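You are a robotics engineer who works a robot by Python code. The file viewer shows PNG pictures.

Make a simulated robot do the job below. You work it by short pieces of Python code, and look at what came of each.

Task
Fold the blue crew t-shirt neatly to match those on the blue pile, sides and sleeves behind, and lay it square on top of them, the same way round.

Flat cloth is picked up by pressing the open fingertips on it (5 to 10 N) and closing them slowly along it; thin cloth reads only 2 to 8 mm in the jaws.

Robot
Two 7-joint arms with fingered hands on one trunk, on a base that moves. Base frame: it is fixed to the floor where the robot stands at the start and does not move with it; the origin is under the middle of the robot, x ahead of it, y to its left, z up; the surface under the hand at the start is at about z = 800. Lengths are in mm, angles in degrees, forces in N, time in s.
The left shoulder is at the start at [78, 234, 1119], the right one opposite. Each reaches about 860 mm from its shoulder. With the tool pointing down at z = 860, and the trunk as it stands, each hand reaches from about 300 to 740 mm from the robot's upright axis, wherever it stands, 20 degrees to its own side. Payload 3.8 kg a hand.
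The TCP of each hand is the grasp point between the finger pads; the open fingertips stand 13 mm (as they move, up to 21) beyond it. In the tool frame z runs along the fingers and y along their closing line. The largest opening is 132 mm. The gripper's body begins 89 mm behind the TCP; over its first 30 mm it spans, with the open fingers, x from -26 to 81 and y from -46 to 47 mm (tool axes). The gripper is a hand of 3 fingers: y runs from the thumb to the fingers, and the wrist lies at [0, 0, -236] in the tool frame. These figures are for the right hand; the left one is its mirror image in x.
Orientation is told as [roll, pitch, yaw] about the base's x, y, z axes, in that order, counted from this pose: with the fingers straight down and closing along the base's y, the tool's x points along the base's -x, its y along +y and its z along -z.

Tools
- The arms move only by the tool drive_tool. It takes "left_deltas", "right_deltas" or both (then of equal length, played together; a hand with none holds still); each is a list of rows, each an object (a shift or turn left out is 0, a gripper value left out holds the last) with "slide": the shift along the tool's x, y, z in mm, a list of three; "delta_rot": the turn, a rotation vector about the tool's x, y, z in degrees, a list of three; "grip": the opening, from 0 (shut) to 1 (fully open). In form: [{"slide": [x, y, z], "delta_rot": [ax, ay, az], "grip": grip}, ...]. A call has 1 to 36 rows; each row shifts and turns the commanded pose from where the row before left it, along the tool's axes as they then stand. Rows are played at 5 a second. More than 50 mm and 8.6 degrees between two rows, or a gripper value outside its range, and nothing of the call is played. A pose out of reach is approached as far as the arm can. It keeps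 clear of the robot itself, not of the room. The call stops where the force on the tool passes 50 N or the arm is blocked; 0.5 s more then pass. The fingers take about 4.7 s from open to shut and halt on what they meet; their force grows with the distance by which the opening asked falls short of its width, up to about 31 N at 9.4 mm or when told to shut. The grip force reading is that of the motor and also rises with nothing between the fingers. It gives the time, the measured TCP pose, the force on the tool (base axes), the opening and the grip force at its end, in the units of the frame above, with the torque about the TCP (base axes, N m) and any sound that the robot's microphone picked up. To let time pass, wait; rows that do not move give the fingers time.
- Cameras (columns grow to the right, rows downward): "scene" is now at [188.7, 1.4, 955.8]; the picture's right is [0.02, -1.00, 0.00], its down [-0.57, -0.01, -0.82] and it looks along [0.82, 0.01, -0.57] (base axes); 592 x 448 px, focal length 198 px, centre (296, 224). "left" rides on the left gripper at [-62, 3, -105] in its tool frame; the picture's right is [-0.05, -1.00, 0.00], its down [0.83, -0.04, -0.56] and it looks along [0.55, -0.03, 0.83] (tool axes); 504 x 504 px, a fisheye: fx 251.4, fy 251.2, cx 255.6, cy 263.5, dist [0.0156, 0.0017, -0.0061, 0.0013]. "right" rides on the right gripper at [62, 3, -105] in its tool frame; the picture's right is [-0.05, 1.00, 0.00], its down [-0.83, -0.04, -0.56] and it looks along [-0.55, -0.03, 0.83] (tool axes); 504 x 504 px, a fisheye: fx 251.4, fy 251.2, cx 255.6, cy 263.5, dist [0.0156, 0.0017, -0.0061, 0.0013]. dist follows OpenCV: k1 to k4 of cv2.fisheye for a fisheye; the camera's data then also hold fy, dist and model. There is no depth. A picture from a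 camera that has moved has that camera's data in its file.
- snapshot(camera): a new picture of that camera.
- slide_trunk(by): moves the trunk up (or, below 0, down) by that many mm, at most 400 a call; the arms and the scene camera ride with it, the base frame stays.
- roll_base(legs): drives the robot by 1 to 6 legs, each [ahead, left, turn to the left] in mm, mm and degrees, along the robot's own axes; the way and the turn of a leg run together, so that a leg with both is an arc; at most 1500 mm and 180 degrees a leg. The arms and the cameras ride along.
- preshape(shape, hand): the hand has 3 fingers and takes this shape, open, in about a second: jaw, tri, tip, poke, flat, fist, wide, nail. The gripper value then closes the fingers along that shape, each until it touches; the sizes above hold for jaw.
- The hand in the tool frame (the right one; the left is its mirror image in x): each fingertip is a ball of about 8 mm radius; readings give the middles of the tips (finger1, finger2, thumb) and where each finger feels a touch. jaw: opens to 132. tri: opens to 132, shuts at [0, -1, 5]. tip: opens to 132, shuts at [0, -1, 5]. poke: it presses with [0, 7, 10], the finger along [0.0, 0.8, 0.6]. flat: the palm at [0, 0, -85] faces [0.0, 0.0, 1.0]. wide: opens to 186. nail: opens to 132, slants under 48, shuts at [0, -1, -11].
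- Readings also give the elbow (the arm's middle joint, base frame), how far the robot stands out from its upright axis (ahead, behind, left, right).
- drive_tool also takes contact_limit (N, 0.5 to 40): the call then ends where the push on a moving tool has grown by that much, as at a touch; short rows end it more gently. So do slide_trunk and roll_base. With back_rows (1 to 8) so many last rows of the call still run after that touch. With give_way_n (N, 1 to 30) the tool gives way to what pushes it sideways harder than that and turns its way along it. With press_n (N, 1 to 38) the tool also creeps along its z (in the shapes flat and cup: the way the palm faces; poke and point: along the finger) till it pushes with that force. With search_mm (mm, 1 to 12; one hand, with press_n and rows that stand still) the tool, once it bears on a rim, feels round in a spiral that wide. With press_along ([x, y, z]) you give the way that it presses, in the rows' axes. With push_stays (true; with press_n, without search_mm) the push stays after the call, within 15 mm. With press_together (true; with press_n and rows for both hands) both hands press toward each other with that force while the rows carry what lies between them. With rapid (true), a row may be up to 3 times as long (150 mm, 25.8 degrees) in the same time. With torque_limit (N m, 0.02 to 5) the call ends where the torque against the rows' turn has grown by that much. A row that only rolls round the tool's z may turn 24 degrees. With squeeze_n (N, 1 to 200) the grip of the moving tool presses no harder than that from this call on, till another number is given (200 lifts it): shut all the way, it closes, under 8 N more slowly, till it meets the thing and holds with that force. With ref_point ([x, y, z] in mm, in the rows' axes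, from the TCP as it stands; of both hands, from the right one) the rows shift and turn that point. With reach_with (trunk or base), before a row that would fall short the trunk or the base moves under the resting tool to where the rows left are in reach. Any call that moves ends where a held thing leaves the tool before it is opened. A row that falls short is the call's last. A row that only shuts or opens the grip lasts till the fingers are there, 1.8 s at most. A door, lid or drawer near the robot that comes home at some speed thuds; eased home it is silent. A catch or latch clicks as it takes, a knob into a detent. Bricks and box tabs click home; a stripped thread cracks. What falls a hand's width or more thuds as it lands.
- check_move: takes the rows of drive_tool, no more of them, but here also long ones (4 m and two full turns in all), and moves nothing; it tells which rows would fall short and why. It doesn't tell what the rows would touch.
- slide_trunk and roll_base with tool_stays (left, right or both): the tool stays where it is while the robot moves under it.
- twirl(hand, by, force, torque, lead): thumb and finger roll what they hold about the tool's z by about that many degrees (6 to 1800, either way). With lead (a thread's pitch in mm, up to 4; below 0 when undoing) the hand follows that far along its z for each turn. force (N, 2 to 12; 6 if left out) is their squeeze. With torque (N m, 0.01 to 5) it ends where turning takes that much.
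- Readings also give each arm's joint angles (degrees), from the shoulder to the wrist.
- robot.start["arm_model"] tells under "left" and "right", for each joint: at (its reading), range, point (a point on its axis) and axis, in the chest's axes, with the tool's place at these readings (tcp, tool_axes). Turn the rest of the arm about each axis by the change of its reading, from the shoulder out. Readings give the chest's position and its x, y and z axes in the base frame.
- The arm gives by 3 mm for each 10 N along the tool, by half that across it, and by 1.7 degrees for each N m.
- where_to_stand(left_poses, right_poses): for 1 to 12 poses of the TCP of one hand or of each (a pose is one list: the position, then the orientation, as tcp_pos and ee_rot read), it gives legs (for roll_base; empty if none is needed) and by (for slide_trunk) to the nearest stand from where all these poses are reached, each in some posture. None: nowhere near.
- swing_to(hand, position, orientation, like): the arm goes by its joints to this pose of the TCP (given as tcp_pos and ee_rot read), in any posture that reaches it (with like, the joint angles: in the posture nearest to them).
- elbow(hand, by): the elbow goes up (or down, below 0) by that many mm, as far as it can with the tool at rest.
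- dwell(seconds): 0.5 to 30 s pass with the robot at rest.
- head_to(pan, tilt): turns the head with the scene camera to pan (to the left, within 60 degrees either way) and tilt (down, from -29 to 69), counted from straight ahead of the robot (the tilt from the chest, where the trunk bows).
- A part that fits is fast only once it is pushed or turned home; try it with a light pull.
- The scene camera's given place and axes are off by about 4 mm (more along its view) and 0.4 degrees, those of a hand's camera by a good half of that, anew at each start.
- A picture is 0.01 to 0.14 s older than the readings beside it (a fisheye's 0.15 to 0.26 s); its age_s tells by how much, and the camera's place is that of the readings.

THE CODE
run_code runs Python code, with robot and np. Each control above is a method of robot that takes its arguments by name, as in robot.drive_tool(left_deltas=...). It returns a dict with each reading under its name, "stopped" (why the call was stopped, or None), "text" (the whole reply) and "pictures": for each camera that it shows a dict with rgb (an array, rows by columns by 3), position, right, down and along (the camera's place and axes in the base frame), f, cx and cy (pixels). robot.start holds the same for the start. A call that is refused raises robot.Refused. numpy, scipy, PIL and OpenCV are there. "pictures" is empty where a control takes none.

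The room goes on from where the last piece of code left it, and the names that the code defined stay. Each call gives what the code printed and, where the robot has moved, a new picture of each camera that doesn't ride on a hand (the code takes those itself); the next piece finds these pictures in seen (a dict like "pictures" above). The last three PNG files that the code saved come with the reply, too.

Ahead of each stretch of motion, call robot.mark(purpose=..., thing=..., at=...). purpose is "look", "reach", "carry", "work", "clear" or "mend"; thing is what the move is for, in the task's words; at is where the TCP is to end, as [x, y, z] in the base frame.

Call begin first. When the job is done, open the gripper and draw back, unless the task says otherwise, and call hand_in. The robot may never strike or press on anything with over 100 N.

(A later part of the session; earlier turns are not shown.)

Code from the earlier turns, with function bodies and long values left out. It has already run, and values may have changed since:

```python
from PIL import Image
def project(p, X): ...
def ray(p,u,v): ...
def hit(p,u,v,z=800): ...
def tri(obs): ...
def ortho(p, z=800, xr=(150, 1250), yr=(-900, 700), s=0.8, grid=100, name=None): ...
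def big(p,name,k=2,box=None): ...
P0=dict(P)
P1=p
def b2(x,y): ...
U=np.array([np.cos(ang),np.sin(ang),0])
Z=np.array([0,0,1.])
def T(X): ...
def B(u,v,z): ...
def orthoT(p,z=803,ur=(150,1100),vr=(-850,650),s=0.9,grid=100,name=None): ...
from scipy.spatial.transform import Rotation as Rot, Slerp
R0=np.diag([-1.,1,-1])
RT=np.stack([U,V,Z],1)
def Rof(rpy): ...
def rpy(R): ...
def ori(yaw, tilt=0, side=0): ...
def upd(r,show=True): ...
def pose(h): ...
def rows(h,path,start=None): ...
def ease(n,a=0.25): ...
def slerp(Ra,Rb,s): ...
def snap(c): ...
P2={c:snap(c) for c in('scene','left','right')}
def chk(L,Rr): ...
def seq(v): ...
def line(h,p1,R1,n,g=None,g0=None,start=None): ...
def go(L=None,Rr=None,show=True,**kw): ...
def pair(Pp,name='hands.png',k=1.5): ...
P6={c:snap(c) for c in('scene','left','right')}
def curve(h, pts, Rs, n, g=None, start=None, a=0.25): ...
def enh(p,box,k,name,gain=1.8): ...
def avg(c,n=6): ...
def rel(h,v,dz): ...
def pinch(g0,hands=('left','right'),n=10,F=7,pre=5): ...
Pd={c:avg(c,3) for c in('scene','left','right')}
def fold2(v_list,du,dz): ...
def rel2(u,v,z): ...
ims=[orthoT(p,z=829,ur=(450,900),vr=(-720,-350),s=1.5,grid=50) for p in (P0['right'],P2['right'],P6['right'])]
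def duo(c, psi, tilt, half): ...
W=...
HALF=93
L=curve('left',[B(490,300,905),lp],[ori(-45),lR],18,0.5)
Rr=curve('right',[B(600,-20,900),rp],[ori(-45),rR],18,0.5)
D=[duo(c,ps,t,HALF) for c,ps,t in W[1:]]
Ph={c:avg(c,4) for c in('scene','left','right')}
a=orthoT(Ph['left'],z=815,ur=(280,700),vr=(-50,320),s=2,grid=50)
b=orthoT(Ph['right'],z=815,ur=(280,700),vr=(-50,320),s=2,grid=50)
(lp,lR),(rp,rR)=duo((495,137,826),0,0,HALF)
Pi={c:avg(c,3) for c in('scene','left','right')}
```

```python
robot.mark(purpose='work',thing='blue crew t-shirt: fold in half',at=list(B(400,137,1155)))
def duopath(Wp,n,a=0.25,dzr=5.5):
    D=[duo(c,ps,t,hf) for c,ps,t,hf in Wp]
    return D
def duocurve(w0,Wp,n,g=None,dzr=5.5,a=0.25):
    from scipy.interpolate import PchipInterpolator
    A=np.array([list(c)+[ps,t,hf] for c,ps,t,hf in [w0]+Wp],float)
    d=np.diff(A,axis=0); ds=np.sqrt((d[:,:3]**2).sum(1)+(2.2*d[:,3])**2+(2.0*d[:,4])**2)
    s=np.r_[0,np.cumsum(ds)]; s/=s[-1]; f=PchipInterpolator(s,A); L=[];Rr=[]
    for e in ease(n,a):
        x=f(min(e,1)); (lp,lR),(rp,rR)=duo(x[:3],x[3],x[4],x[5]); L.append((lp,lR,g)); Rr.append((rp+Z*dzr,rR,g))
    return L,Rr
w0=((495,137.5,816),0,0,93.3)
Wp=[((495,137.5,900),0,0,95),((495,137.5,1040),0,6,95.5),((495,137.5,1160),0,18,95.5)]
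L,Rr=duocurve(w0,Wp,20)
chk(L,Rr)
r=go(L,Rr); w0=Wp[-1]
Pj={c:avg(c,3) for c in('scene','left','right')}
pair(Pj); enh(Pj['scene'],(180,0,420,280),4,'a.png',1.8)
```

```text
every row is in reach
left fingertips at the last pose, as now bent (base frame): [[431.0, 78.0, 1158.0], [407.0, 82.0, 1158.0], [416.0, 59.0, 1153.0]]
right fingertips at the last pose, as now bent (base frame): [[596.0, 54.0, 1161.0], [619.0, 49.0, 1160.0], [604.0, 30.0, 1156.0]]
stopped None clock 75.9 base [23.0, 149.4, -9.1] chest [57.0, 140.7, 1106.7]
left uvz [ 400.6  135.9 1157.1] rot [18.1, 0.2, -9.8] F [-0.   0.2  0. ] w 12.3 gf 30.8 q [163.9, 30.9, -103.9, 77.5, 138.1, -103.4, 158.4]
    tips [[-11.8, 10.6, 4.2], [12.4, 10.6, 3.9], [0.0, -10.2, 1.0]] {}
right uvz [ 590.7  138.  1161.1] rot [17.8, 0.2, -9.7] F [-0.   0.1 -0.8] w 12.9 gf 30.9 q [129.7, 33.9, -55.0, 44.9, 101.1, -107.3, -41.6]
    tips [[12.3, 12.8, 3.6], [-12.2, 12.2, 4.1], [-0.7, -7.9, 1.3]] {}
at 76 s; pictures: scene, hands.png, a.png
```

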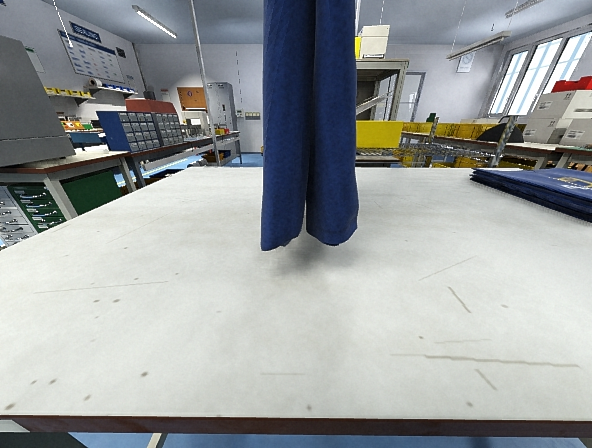

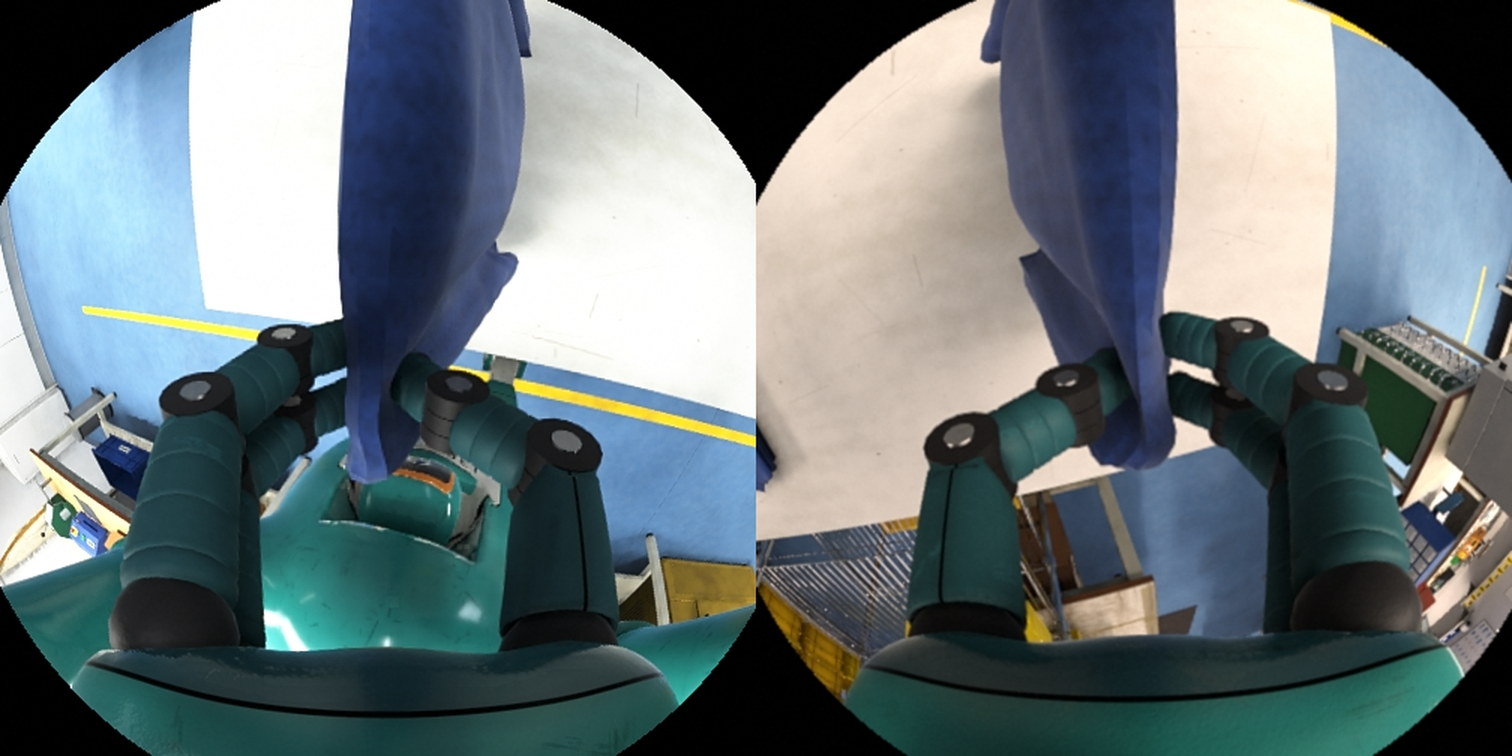

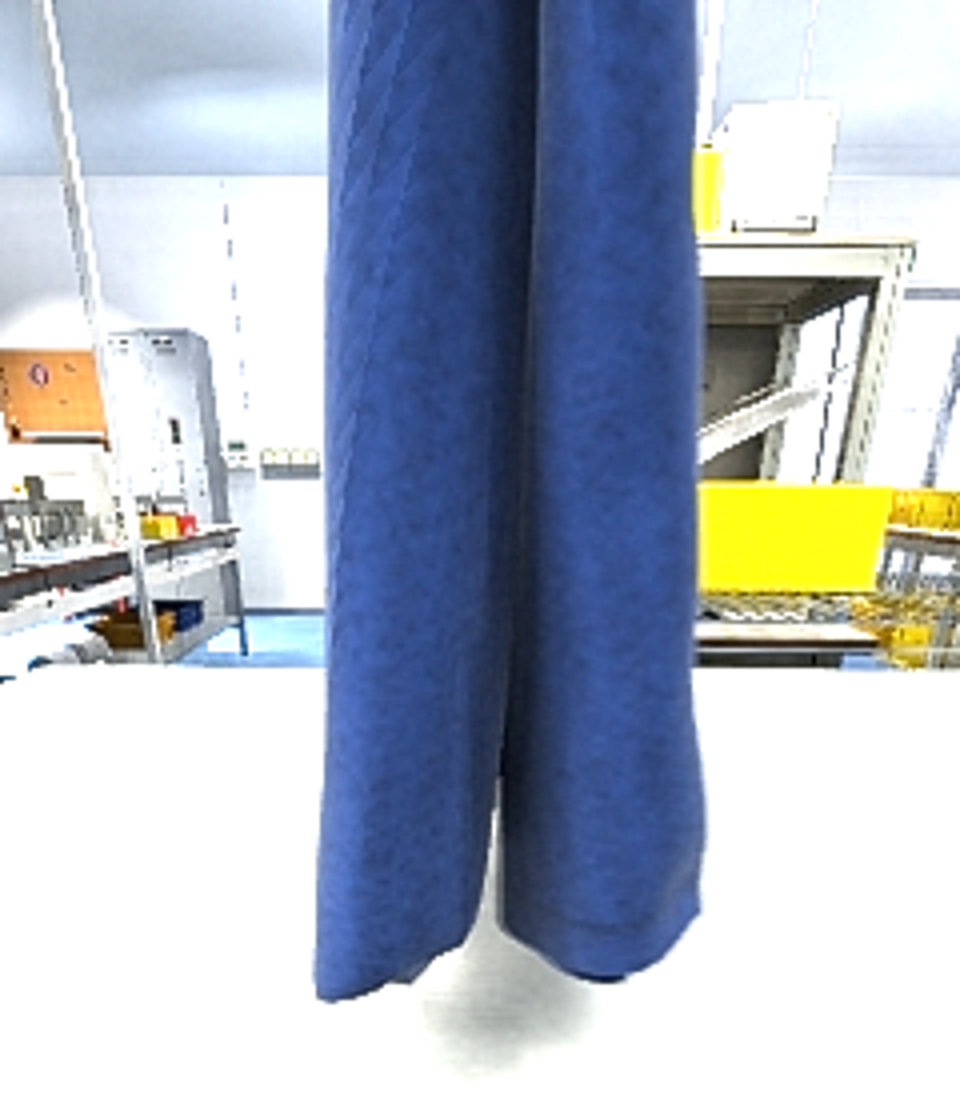

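```python
print('right leg foot',T(hit(P1,402.5,390,0)),T(hit(P1,397,386,0)),T(hit(P1,408,388,0)))
print('left leg foot',T(hit(P0['scene'],164,415,0)))
print('head cam',T(Pj['scene']['position']))
a=orthoT(P0['left'],z=100,ur=(-500,400),vr=(-500,500),s=0.7,grid=100); b=orthoT(Pd['right'],z=100,ur=(-500,400),vr=(-350,650),s=0.7,grid=100)
Image.fromarray(np.hstack([a,b])).save('a.png')
orthoT(P1,z=0,ur=(100,900),vr=(-1100,0),s=0.8,grid=100,name='b.png')
```

```text
right leg foot [ 289.5 -662.8    0. ] [ 310.6 -657.8    0. ] [ 280.  -688.4    0. ]
left leg foot [287.4 525.2   0. ]
head cam [193.5 148.5 967. ]
at 76 s; pictures: a.png, b.png
```

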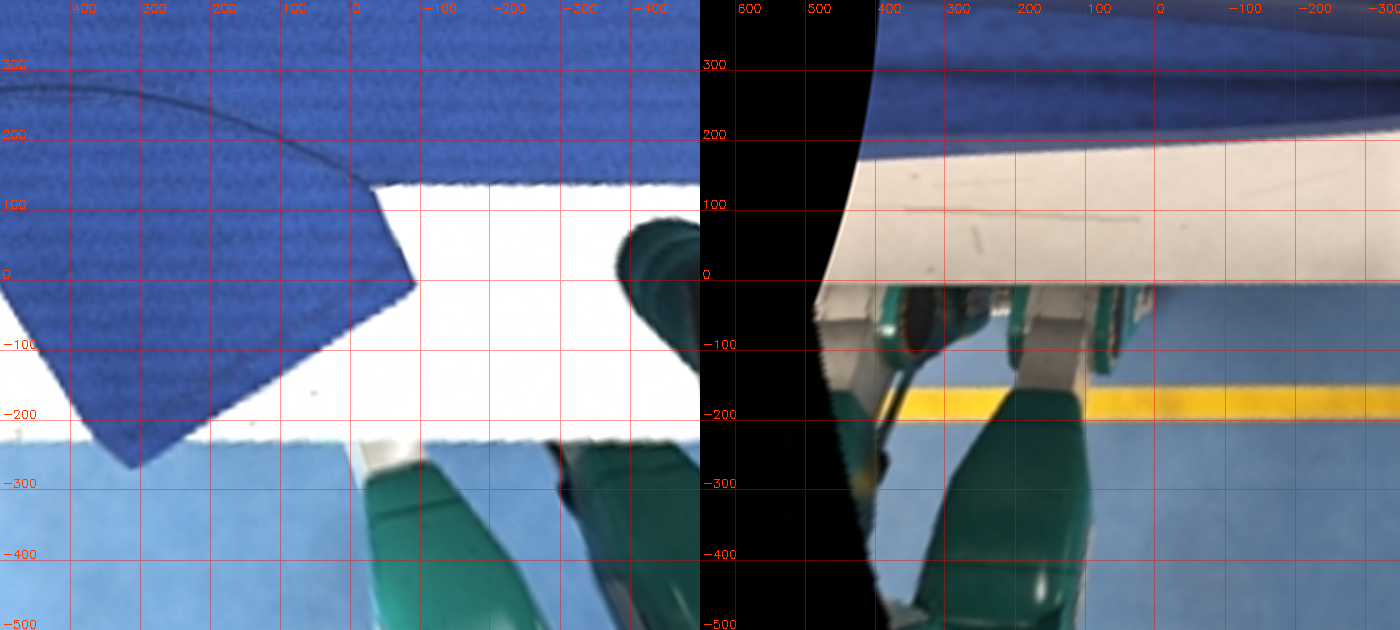

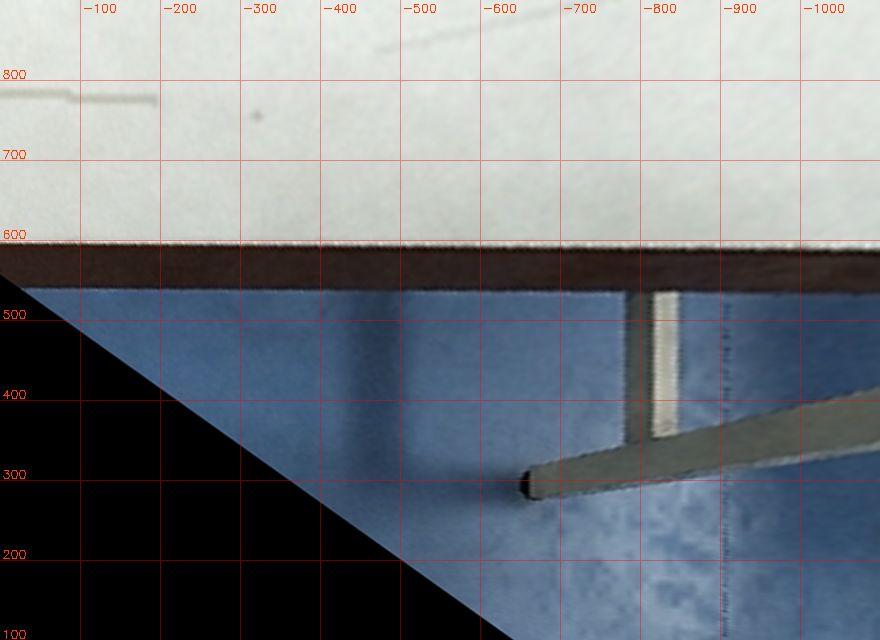

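```python
robot.mark(purpose='carry',thing='blue crew t-shirt to the blue pile',at=list(B(540,-433,1195)))
Wp=[((500,140,1175),-30,29,95.5),((520,146,1188),-60,40,95.5),((545,151,1195),-90,50,95.5)]
L,Rr=duocurve(w0,Wp,17,dzr=4.5)
chk(L,Rr)
r=go(L,Rr); w0=Wp[-1]
Pk={c:snap(c) for c in('scene','left','right')}
big(Pk['scene'],'a.png',1.5)
if r['stopped'] is None and min(r['left_grip_width'],r['right_grip_width'])>9:
    r=upd(robot.roll_base(legs=[[0,-679,0]]))
    Pl={c:avg(c,3) for c in('scene','left','right')}
    pair(Pl); big(Pl['scene'],'b.png',2)
```

```text
every row is in reach
left fingertips at the last pose, as now bent (base frame): [[585.0, 141.0, 1201.0], [589.0, 165.0, 1201.0], [572.0, 155.0, 1187.0]]
right fingertips at the last pose, as now bent (base frame): [[560.0, -25.0, 1205.0], [556.0, -49.0, 1205.0], [542.0, -34.0, 1191.0]]
stopped None clock 80.2 base [23.0, 149.4, -9.1] chest [56.8, 140.7, 1106.9]
left uvz [ 544.3  247.1 1194.7] rot [50.0, 0.0, -99.3] F [-0.6 -1.5 -1.9] w 12.0 gf 30.7 q [149.5, 66.2, -86.9, 114.6, 80.4, -82.5, 82.0]
    tips [[-11.8, 10.6, 4.2], [12.4, 10.6, 3.9], [0.3, -9.0, 0.9]] {}
right uvz [ 545.1   54.9 1198.9] rot [50.3, -0.1, -99.5] F [ 0.7  0.4 -1.3] w 12.3 gf 32.0 q [130.4, 61.0, -61.1, 113.4, 72.0, -98.6, 78.2]
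    tips [[12.3, 12.8, 3.6], [-12.2, 12.2, 4.1], [-0.7, -7.9, 1.3]] {}
stopped None clock 87.6 base [-88.2, -534.1, -9.3] chest [-54.7, -543.6, 1106.9]
left uvz [ 545.7 -445.  1195. ] rot [50.0, 0.0, -99.1] F [-0.2 -1.7 -1.9] w 12.0 gf 31.3 q [149.5, 66.2, -86.9, 114.6, 80.4, -82.5, 82.1]
    tips [[-11.8, 10.6, 4.2], [12.4, 10.6, 3.9], [0.3, -9.0, 0.9]] {}
right uvz [ 547.3 -637.1 1198.9] rot [50.2, -0.1, -99.2] F [ 1.   0.1 -1. ] w 12.3 gf 31.3 q [130.4, 61.0, -61.0, 113.4, 72.1, -98.6, 78.1]
    tips [[12.3, 12.8, 3.6], [-12.2, 12.2, 4.1], [-0.7, -7.9, 1.3]] {}
at 88 s; pictures: scene, a.png, hands.png, b.png
```

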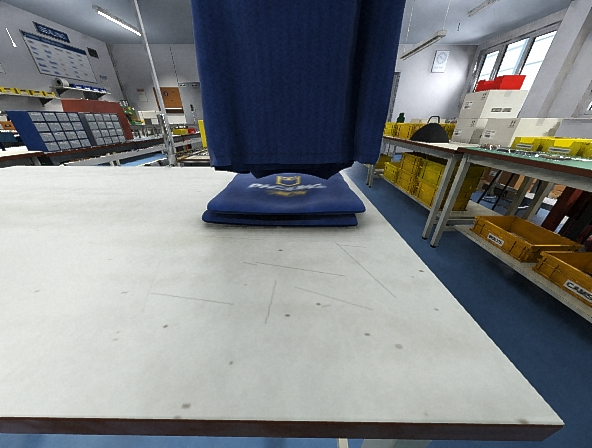

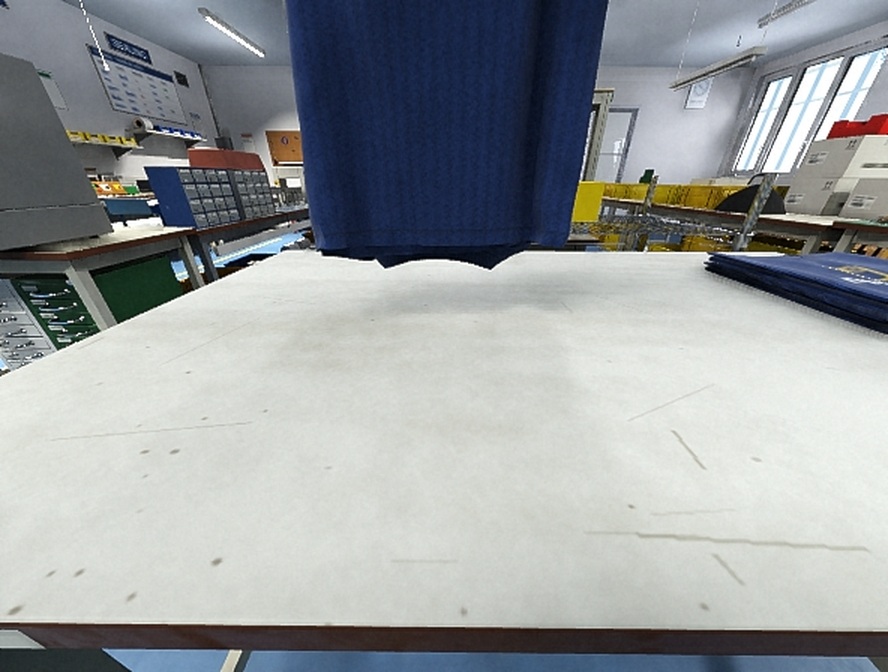

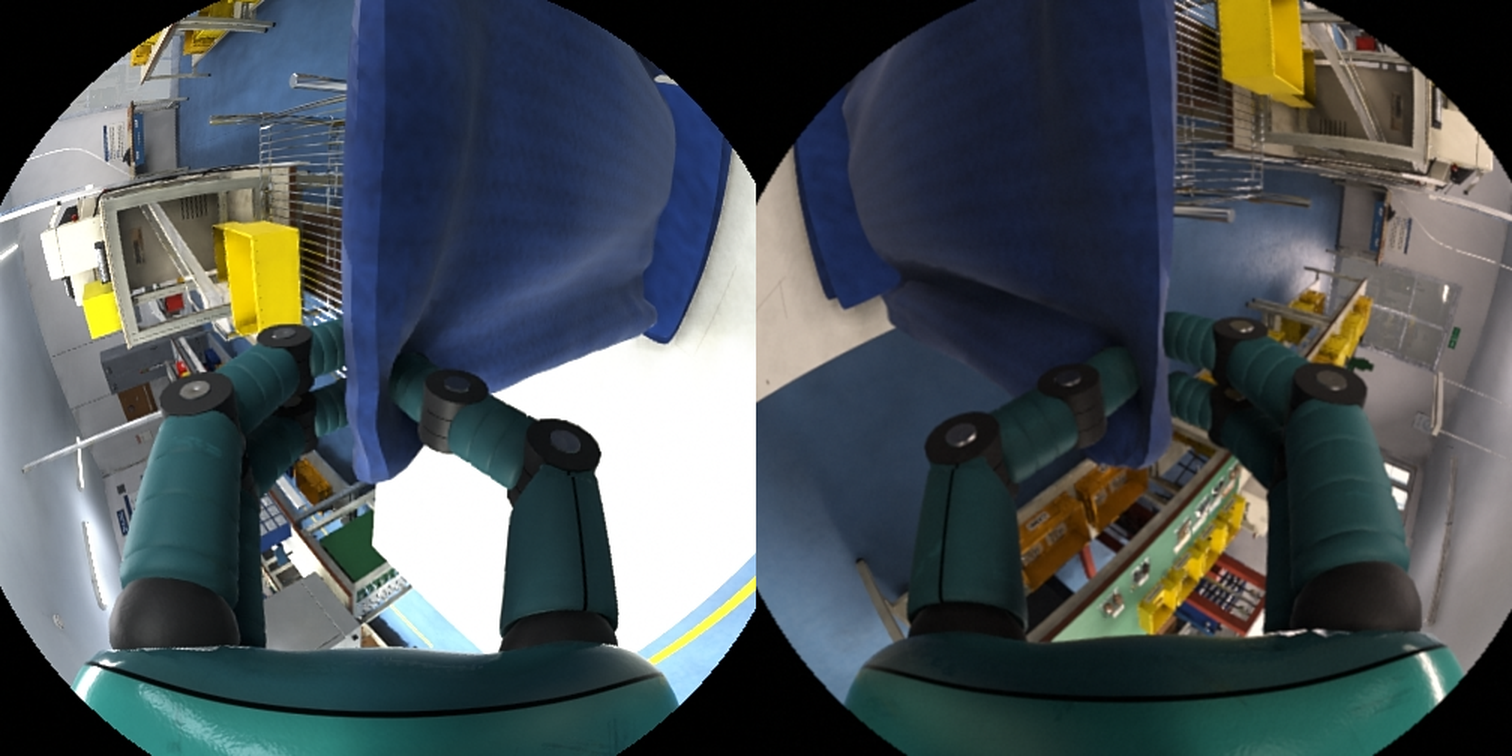

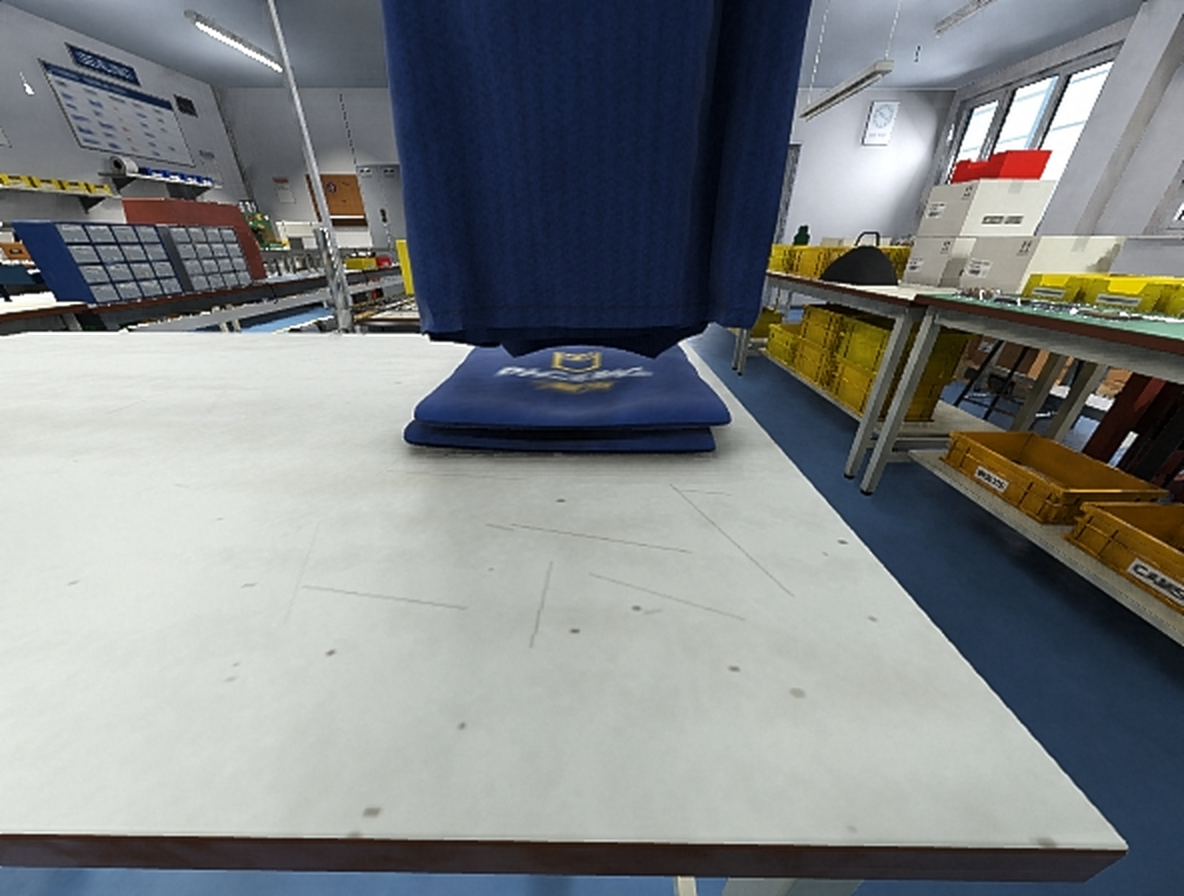

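```python
ps=avg('scene',8); pl=avg('left',6); pr=avg('right',6)
enh(ps,(180,140,400,240),6,'a.png',1.7)
a=np.array(Image.fromarray(pl['rgb'][130:260,390:500]).resize((660,780),Image.BICUBIC)); b=np.array(Image.fromarray(np.clip(pr['rgb'][130:260,20:130]*1.5,0,255).astype('u1')).resize((660,780),Image.BICUBIC))
Image.fromarray(np.hstack([a,b])).save('b.png')
for a,b,pp in [((211,166),(437,217),pl),((377,163),(87,200),pr)]:
    X,res=tri([(ps,*a),(pp,*b)]); print('hem corner',T(X),np.round(res,1))
print('bottom shirt',T(hit(ps,202,219,810)),T(hit(ps,358,222,808)))
print('top shirt',T(hit(ps,207.5,207,825)),T(hit(ps,366,209,825)))
print('left cam pile corner',T(hit(pl,445,229,808)),T(hit(pl,437,224,825)))
print('right cam pile corner',T(hit(pr,48,199,808)),T(hit(pr,58,205,825)))
for u0 in(560,580,600):
    for px in((257,178),(328,178)):
        d=ray(ps,*px); t=(u0-ps['position']@U)/(d@U); print('collar tip',T(ps['position']+t*d))
```

```text
hem corner [ 509.1 -414.7  902.3] [3.5 3.5]
hem corner [ 533.9 -662.9  901.9] [13.3 13.3]
bottom shirt [ 510.4 -375.8  810. ] [ 503.9 -651.4  808. ]
top shirt [ 529.5 -381.1  825. ] [ 521.7 -668.   825. ]
left cam pile corner [ 500.3 -381.7  808. ] [ 515.2 -388.1  825. ]
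right cam pile corner [ 490.4 -640.7  808. ] [ 502.5 -654.1  825. ]
collar tip [ 560.  -470.4  870.4]
collar tip [ 560.  -601.9  870.6]
collar tip [ 580.  -466.3  865.1]
collar tip [ 580.  -605.1  865.3]
collar tip [ 600.  -462.2  859.8]
collar tip [ 600.  -608.3  860. ]
at 89 s; pictures: a.png, b.png
```

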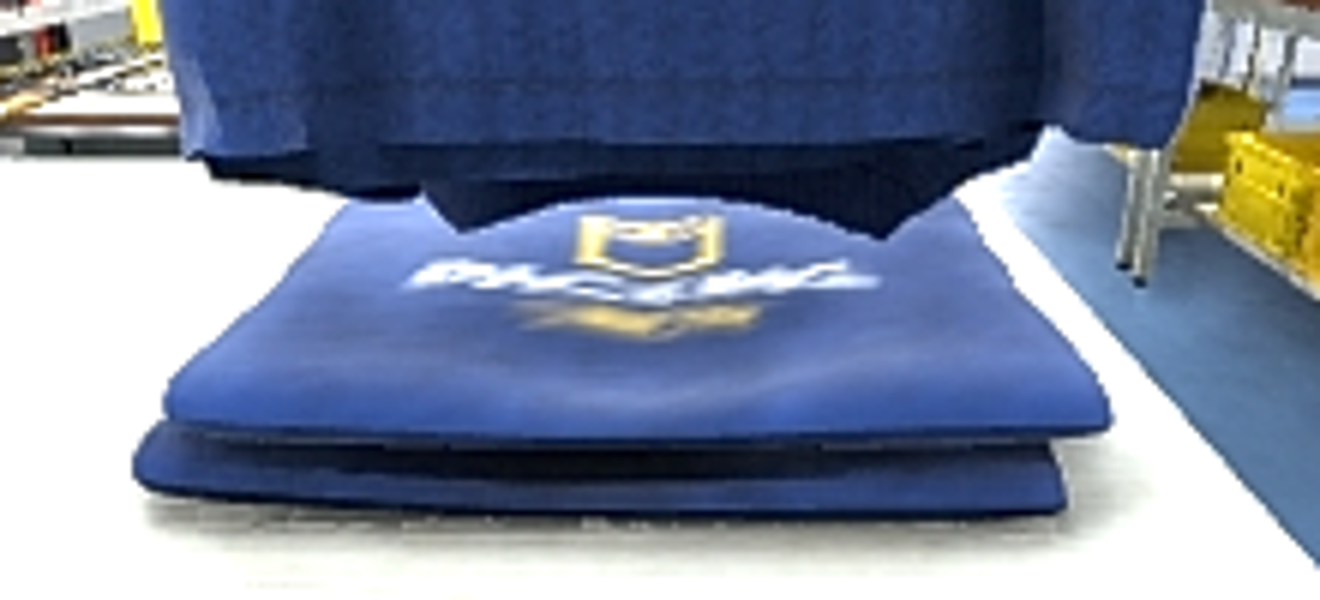

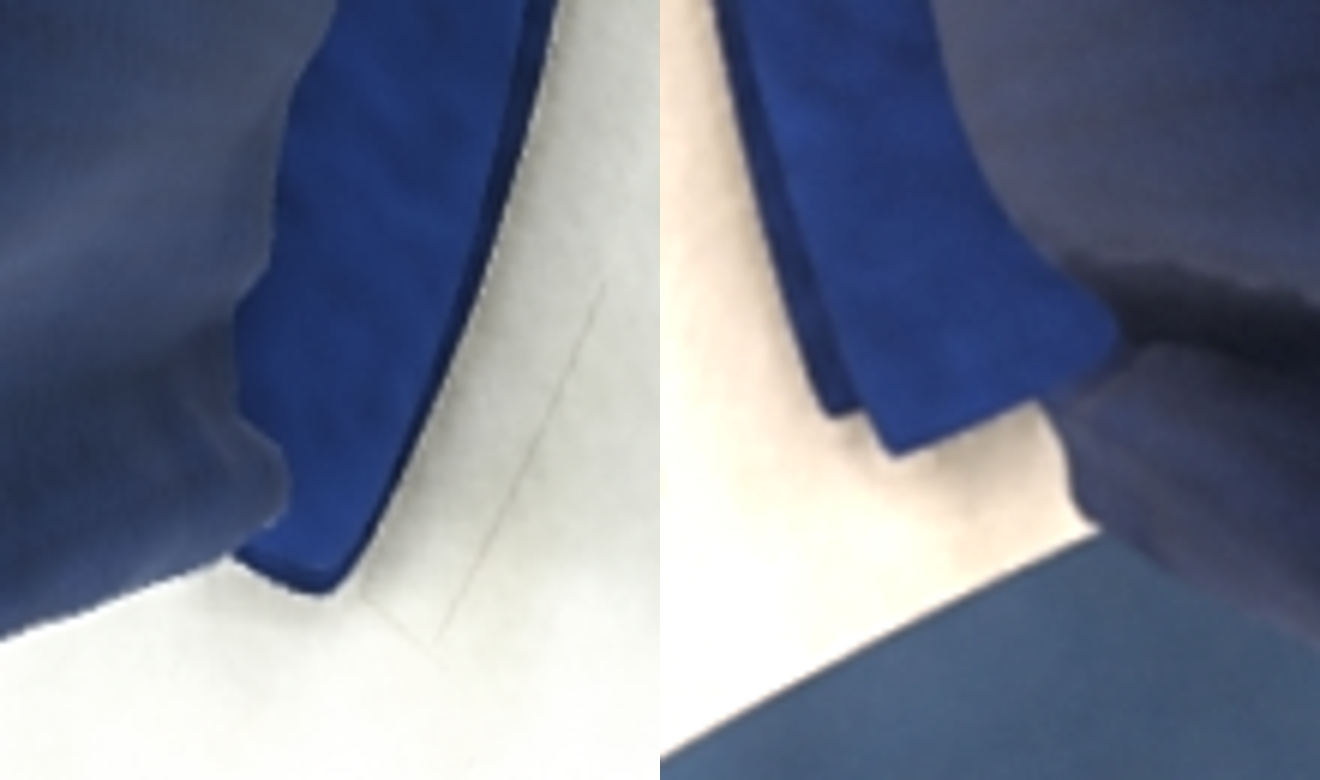

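```python
for a,b,pp in [((207.5,208.3),(444.2,224.7),pl),((365.3,210),(59.2,206.2),pr),((202,218.5),(443.7,229),pl),((358,223),(48.7,199.2),pr)]:
    X,res=tri([(ps,*a),(pp,*b)]); print('pile corner',T(X),np.round(res,1))
w0=((546.5,-541,1195),-90,50,96)
Wp=[((680,-532,1193),-90,58,96),((800,-525,1183),-90,66,96),((852,-523,1162),-90,69,96),((864,-523,1138),-90,69,96)]
L,Rr=duocurve(w0,Wp,18,dzr=4,a=0.35)
W2=[((835,-523,1112),-90,66,96),((790,-523,1085),-90,62,96),((720,-523,1025),-90,55,96),((640,-523,955),-90,47,96),((570,-523,893),-90,41,95),((529,-523,858),-90,38,94)]
D=[duo(*w) for w in W2]
chk(L+[d[0] for d in D],Rr+[d[1] for d in D])
robot.mark(purpose='carry',thing='blue crew t-shirt onto the blue pile',at=list(B(529,-429,858)))
r=go(L,Rr); w0=Wp[-1]
Pm={c:avg(c,3) for c in('scene','left','right')}
pair(Pm); enh(Pm['scene'],(190,40,400,240),4.5,'a.png',1.7)
```

```text
pile corner [ 502.1 -394.5  834.3] [0.5 0.5]
pile corner [ 502.7 -657.7  831.4] [2.1 2.1]
pile corner [ 501.6 -381.8  815.3] [1. 1.]
pile corner [ 490.4 -643.7  813.2] [3.1 3.1]
every row is in reach
left fingertips at the last pose, as now bent (base frame): [[461.0, -523.0, 862.0], [465.0, -499.0, 862.0], [445.0, -508.0, 852.0]]
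right fingertips at the last pose, as now bent (base frame): [[435.0, -685.0, 862.0], [431.0, -708.0, 862.0], [415.0, -694.0, 851.0]]
stopped None clock 92.8 base [-88.3, -534.2, -9.3] chest [-54.7, -543.4, 1107.2]
left uvz [ 863.8 -426.8 1137.9] rot [68.8, 0.1, -99.2] F [-0.6 -2.6 -2.2] w 11.4 gf 30.9 q [125.9, 39.7, -92.1, 51.2, 54.5, -42.4, 63.1]
    tips [[-12.5, 11.6, 5.1], [11.7, 11.0, 4.8], [-0.3, -7.9, 1.2]] {}
right uvz [ 864.2 -619.1 1142.1] rot [68.9, -0.2, -99.6] F [ 1.3  0.5 -1.6] w 12.6 gf 30.8 q [119.6, 32.6, -71.5, 45.8, 41.8, -50.3, 55.9]
    tips [[12.3, 12.8, 3.6], [-12.2, 12.2, 4.1], [0.0, -8.0, 0.4]] {}
at 93 s; pictures: scene, hands.png, a.png
```

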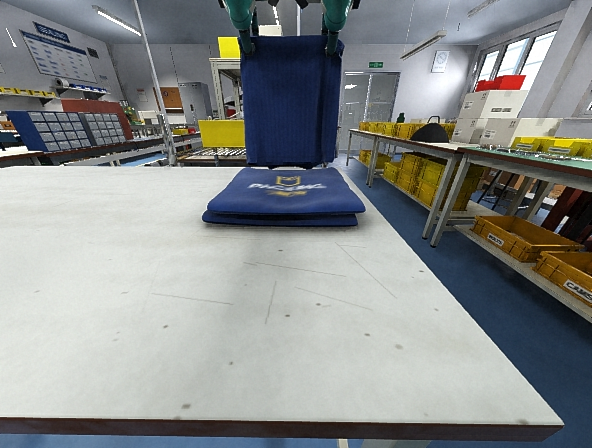

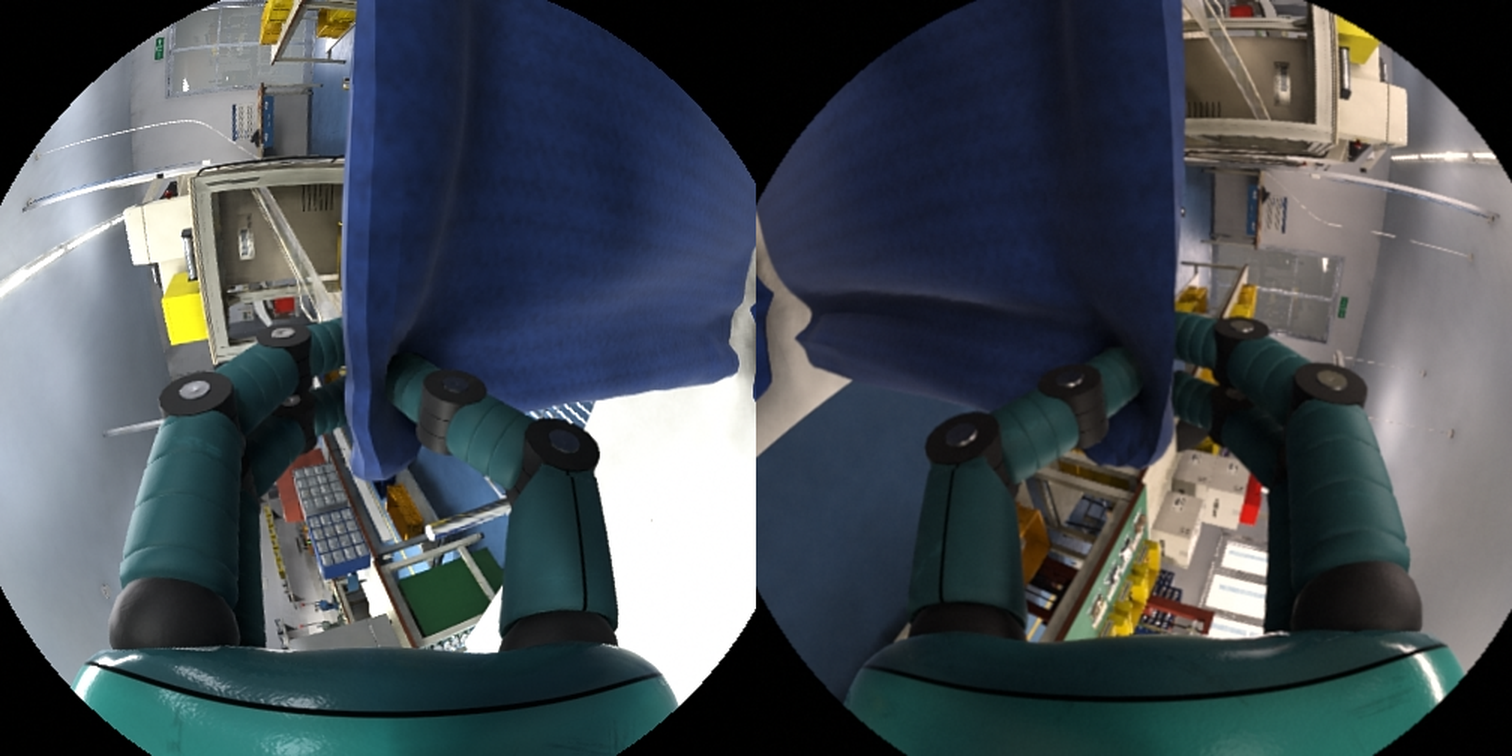

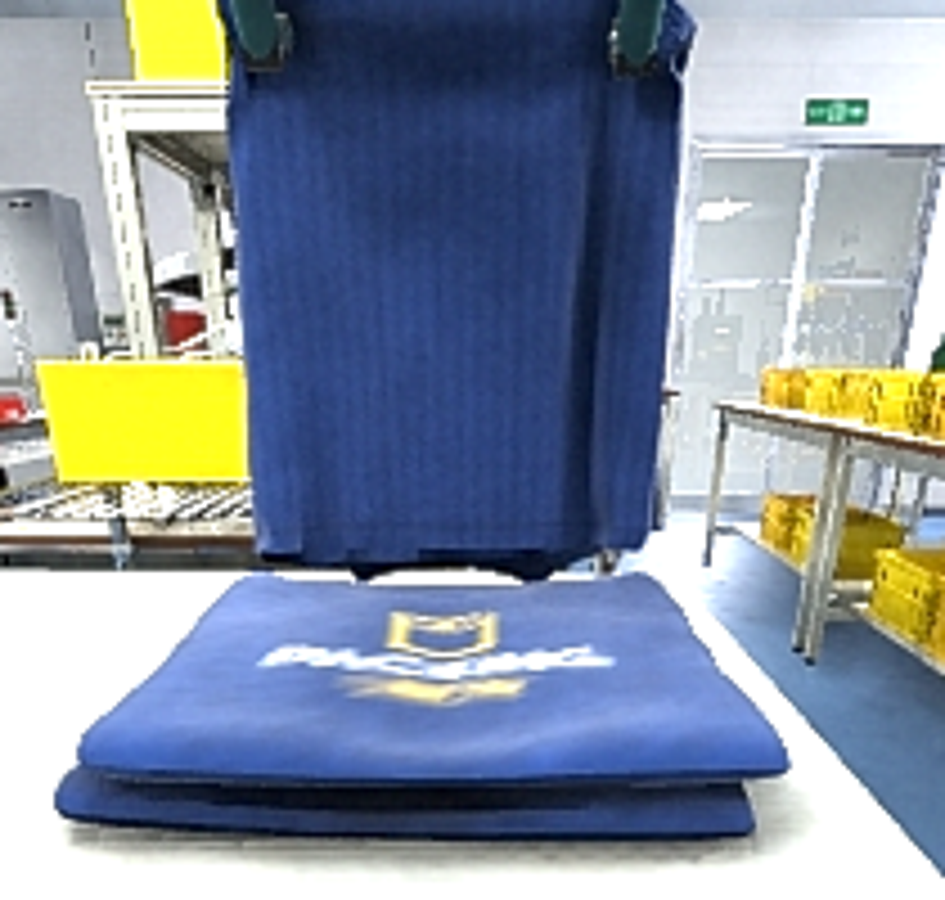

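```python
Wp=[((835,-522.5,1118),-90,66,96),((790,-522,1087),-90,62,96),((720,-522,1026),-90,55,96),((640,-522,955),-90,47,96)]
L,Rr=duocurve(w0,Wp,17,dzr=4)
r=go(L,Rr); w0=Wp[-1]
Pn={c:avg(c,3) for c in('scene','left','right')}
pair(Pn); enh(Pn['scene'],(170,80,420,250),4.5,'a.png',1.7)
```

```text
stopped None clock 97.7 base [-88.3, -534.2, -9.3] chest [-54.6, -543.5, 1106.7]
left uvz [ 640.8 -425.7  954.4] rot [47.2, -0.3, -99.6] F [ 0.  -1.4 -1.4] w 11.1 gf 31.0 q [121.4, 59.8, -96.8, 110.2, 50.4, -65.0, 92.3]
    tips [[-12.0, 10.5, 4.1], [11.7, 10.7, 4.0], [-0.2, -9.7, 0.8]] {}
right uvz [ 639.9 -618.4  957.8] rot [46.9, 0.2, -99.0] F [ 0.9  0.5 -0.7] w 12.6 gf 31.0 q [106.2, 51.8, -74.0, 107.0, 45.6, -80.0, 83.6]
    tips [[12.3, 12.8, 3.6], [-11.7, 11.1, 4.5], [0.3, -9.3, 0.7]] {}
at 98 s; pictures: scene, hands.png, a.png
```

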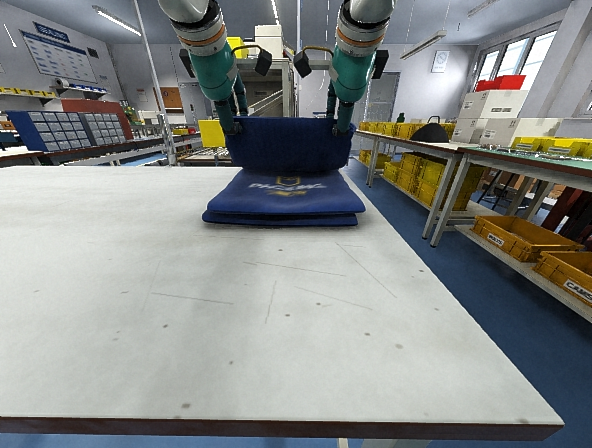

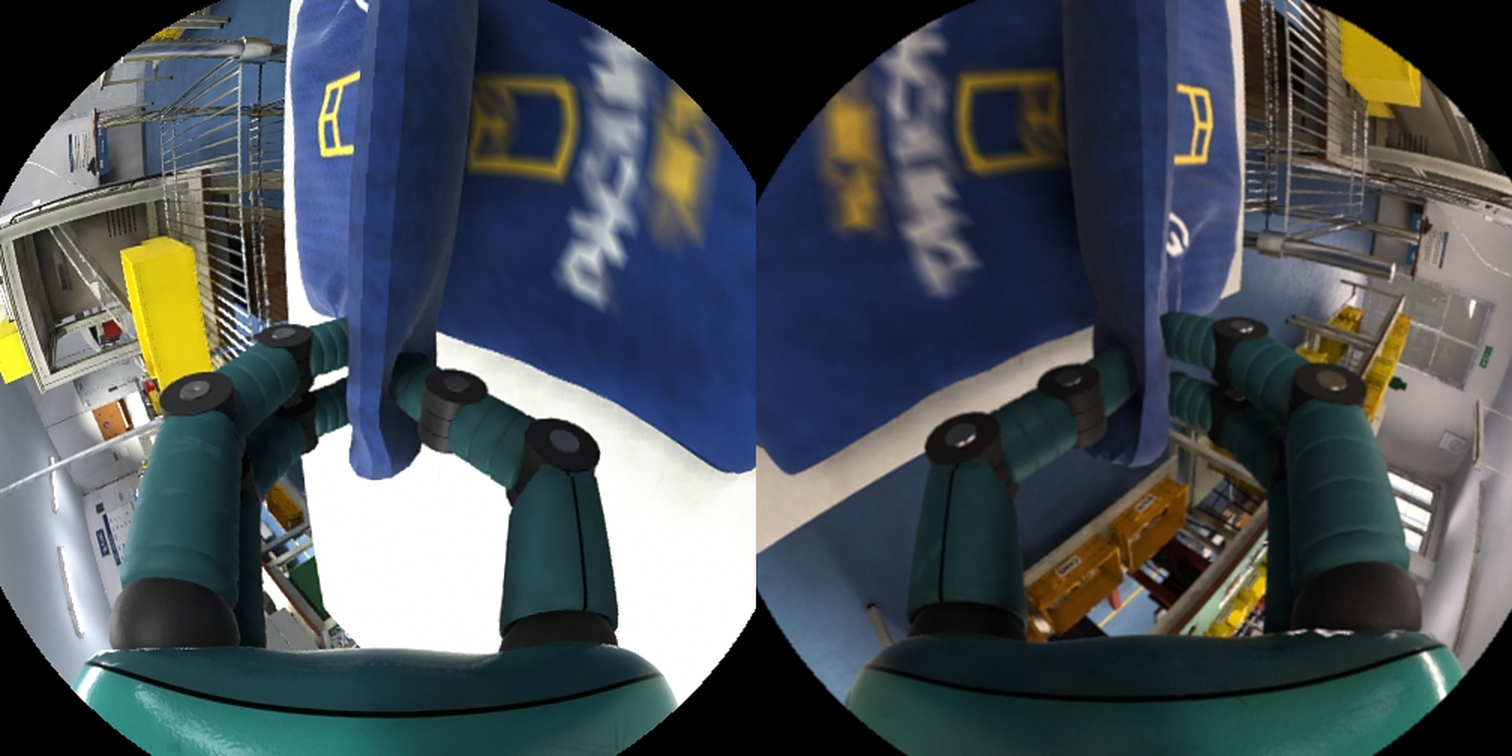

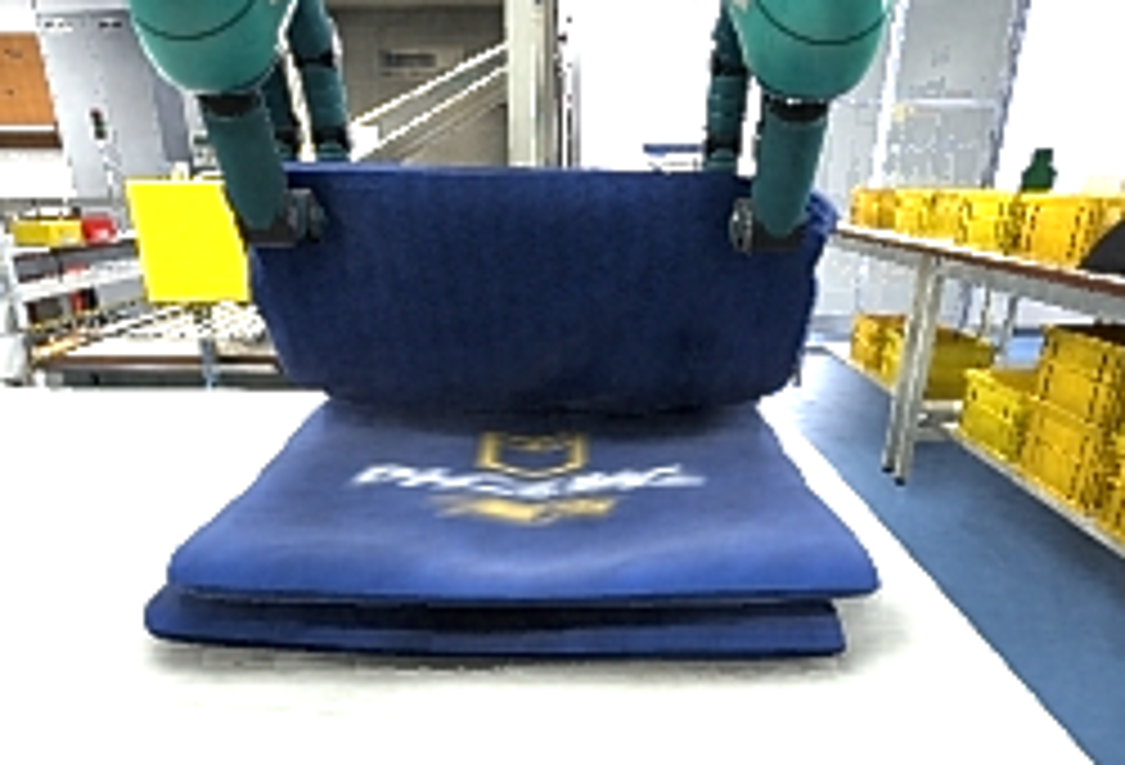

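```python
Wp=[((575,-520.5,896),-90,42,95.5),((533,-520,860),-90,38,94.5)]
L,Rr=duocurve(w0,Wp,11,dzr=4)
r=go(L,Rr); w0=Wp[-1]
Po={c:avg(c,4) for c in('scene','left','right')}
pair(Po); enh(Po['scene'],(170,110,420,250),5,'a.png',1.7)
a=orthoT(Po['left'],z=850,ur=(440,920),vr=(-600,-330),s=2,grid=50); b=orthoT(Po['right'],z=850,ur=(440,920),vr=(-720,-450),s=2,grid=50)
Image.fromarray(np.hstack([a,b])).save('b.png')
```

```text
stopped None clock 100.4 base [-88.3, -534.2, -9.3] chest [-55.6, -543.4, 1108.0]
left uvz [ 531.9 -425.6  860.3] rot [38.0, 0.4, -99.3] F [ 0.4 -0.4  0.6] w 11.1 gf 31.4 q [115.0, 58.8, -100.8, 125.7, 46.1, -71.7, 105.7]
    tips [[-12.0, 10.5, 4.1], [12.4, 10.0, 3.8], [-0.8, -8.2, 2.3]] {}
right uvz [ 533.1 -613.3  865.5] rot [38.4, 0.2, -99.6] F [ 1.4 -0.2  2.2] w 12.3 gf 31.1 q [98.1, 50.1, -77.6, 121.8, 43.1, -87.7, 96.8]
    tips [[12.3, 12.8, 3.6], [-11.7, 11.1, 4.5], [0.3, -9.3, 0.7]] {}
at 101 s; pictures: scene, hands.png, a.png, b.png
```

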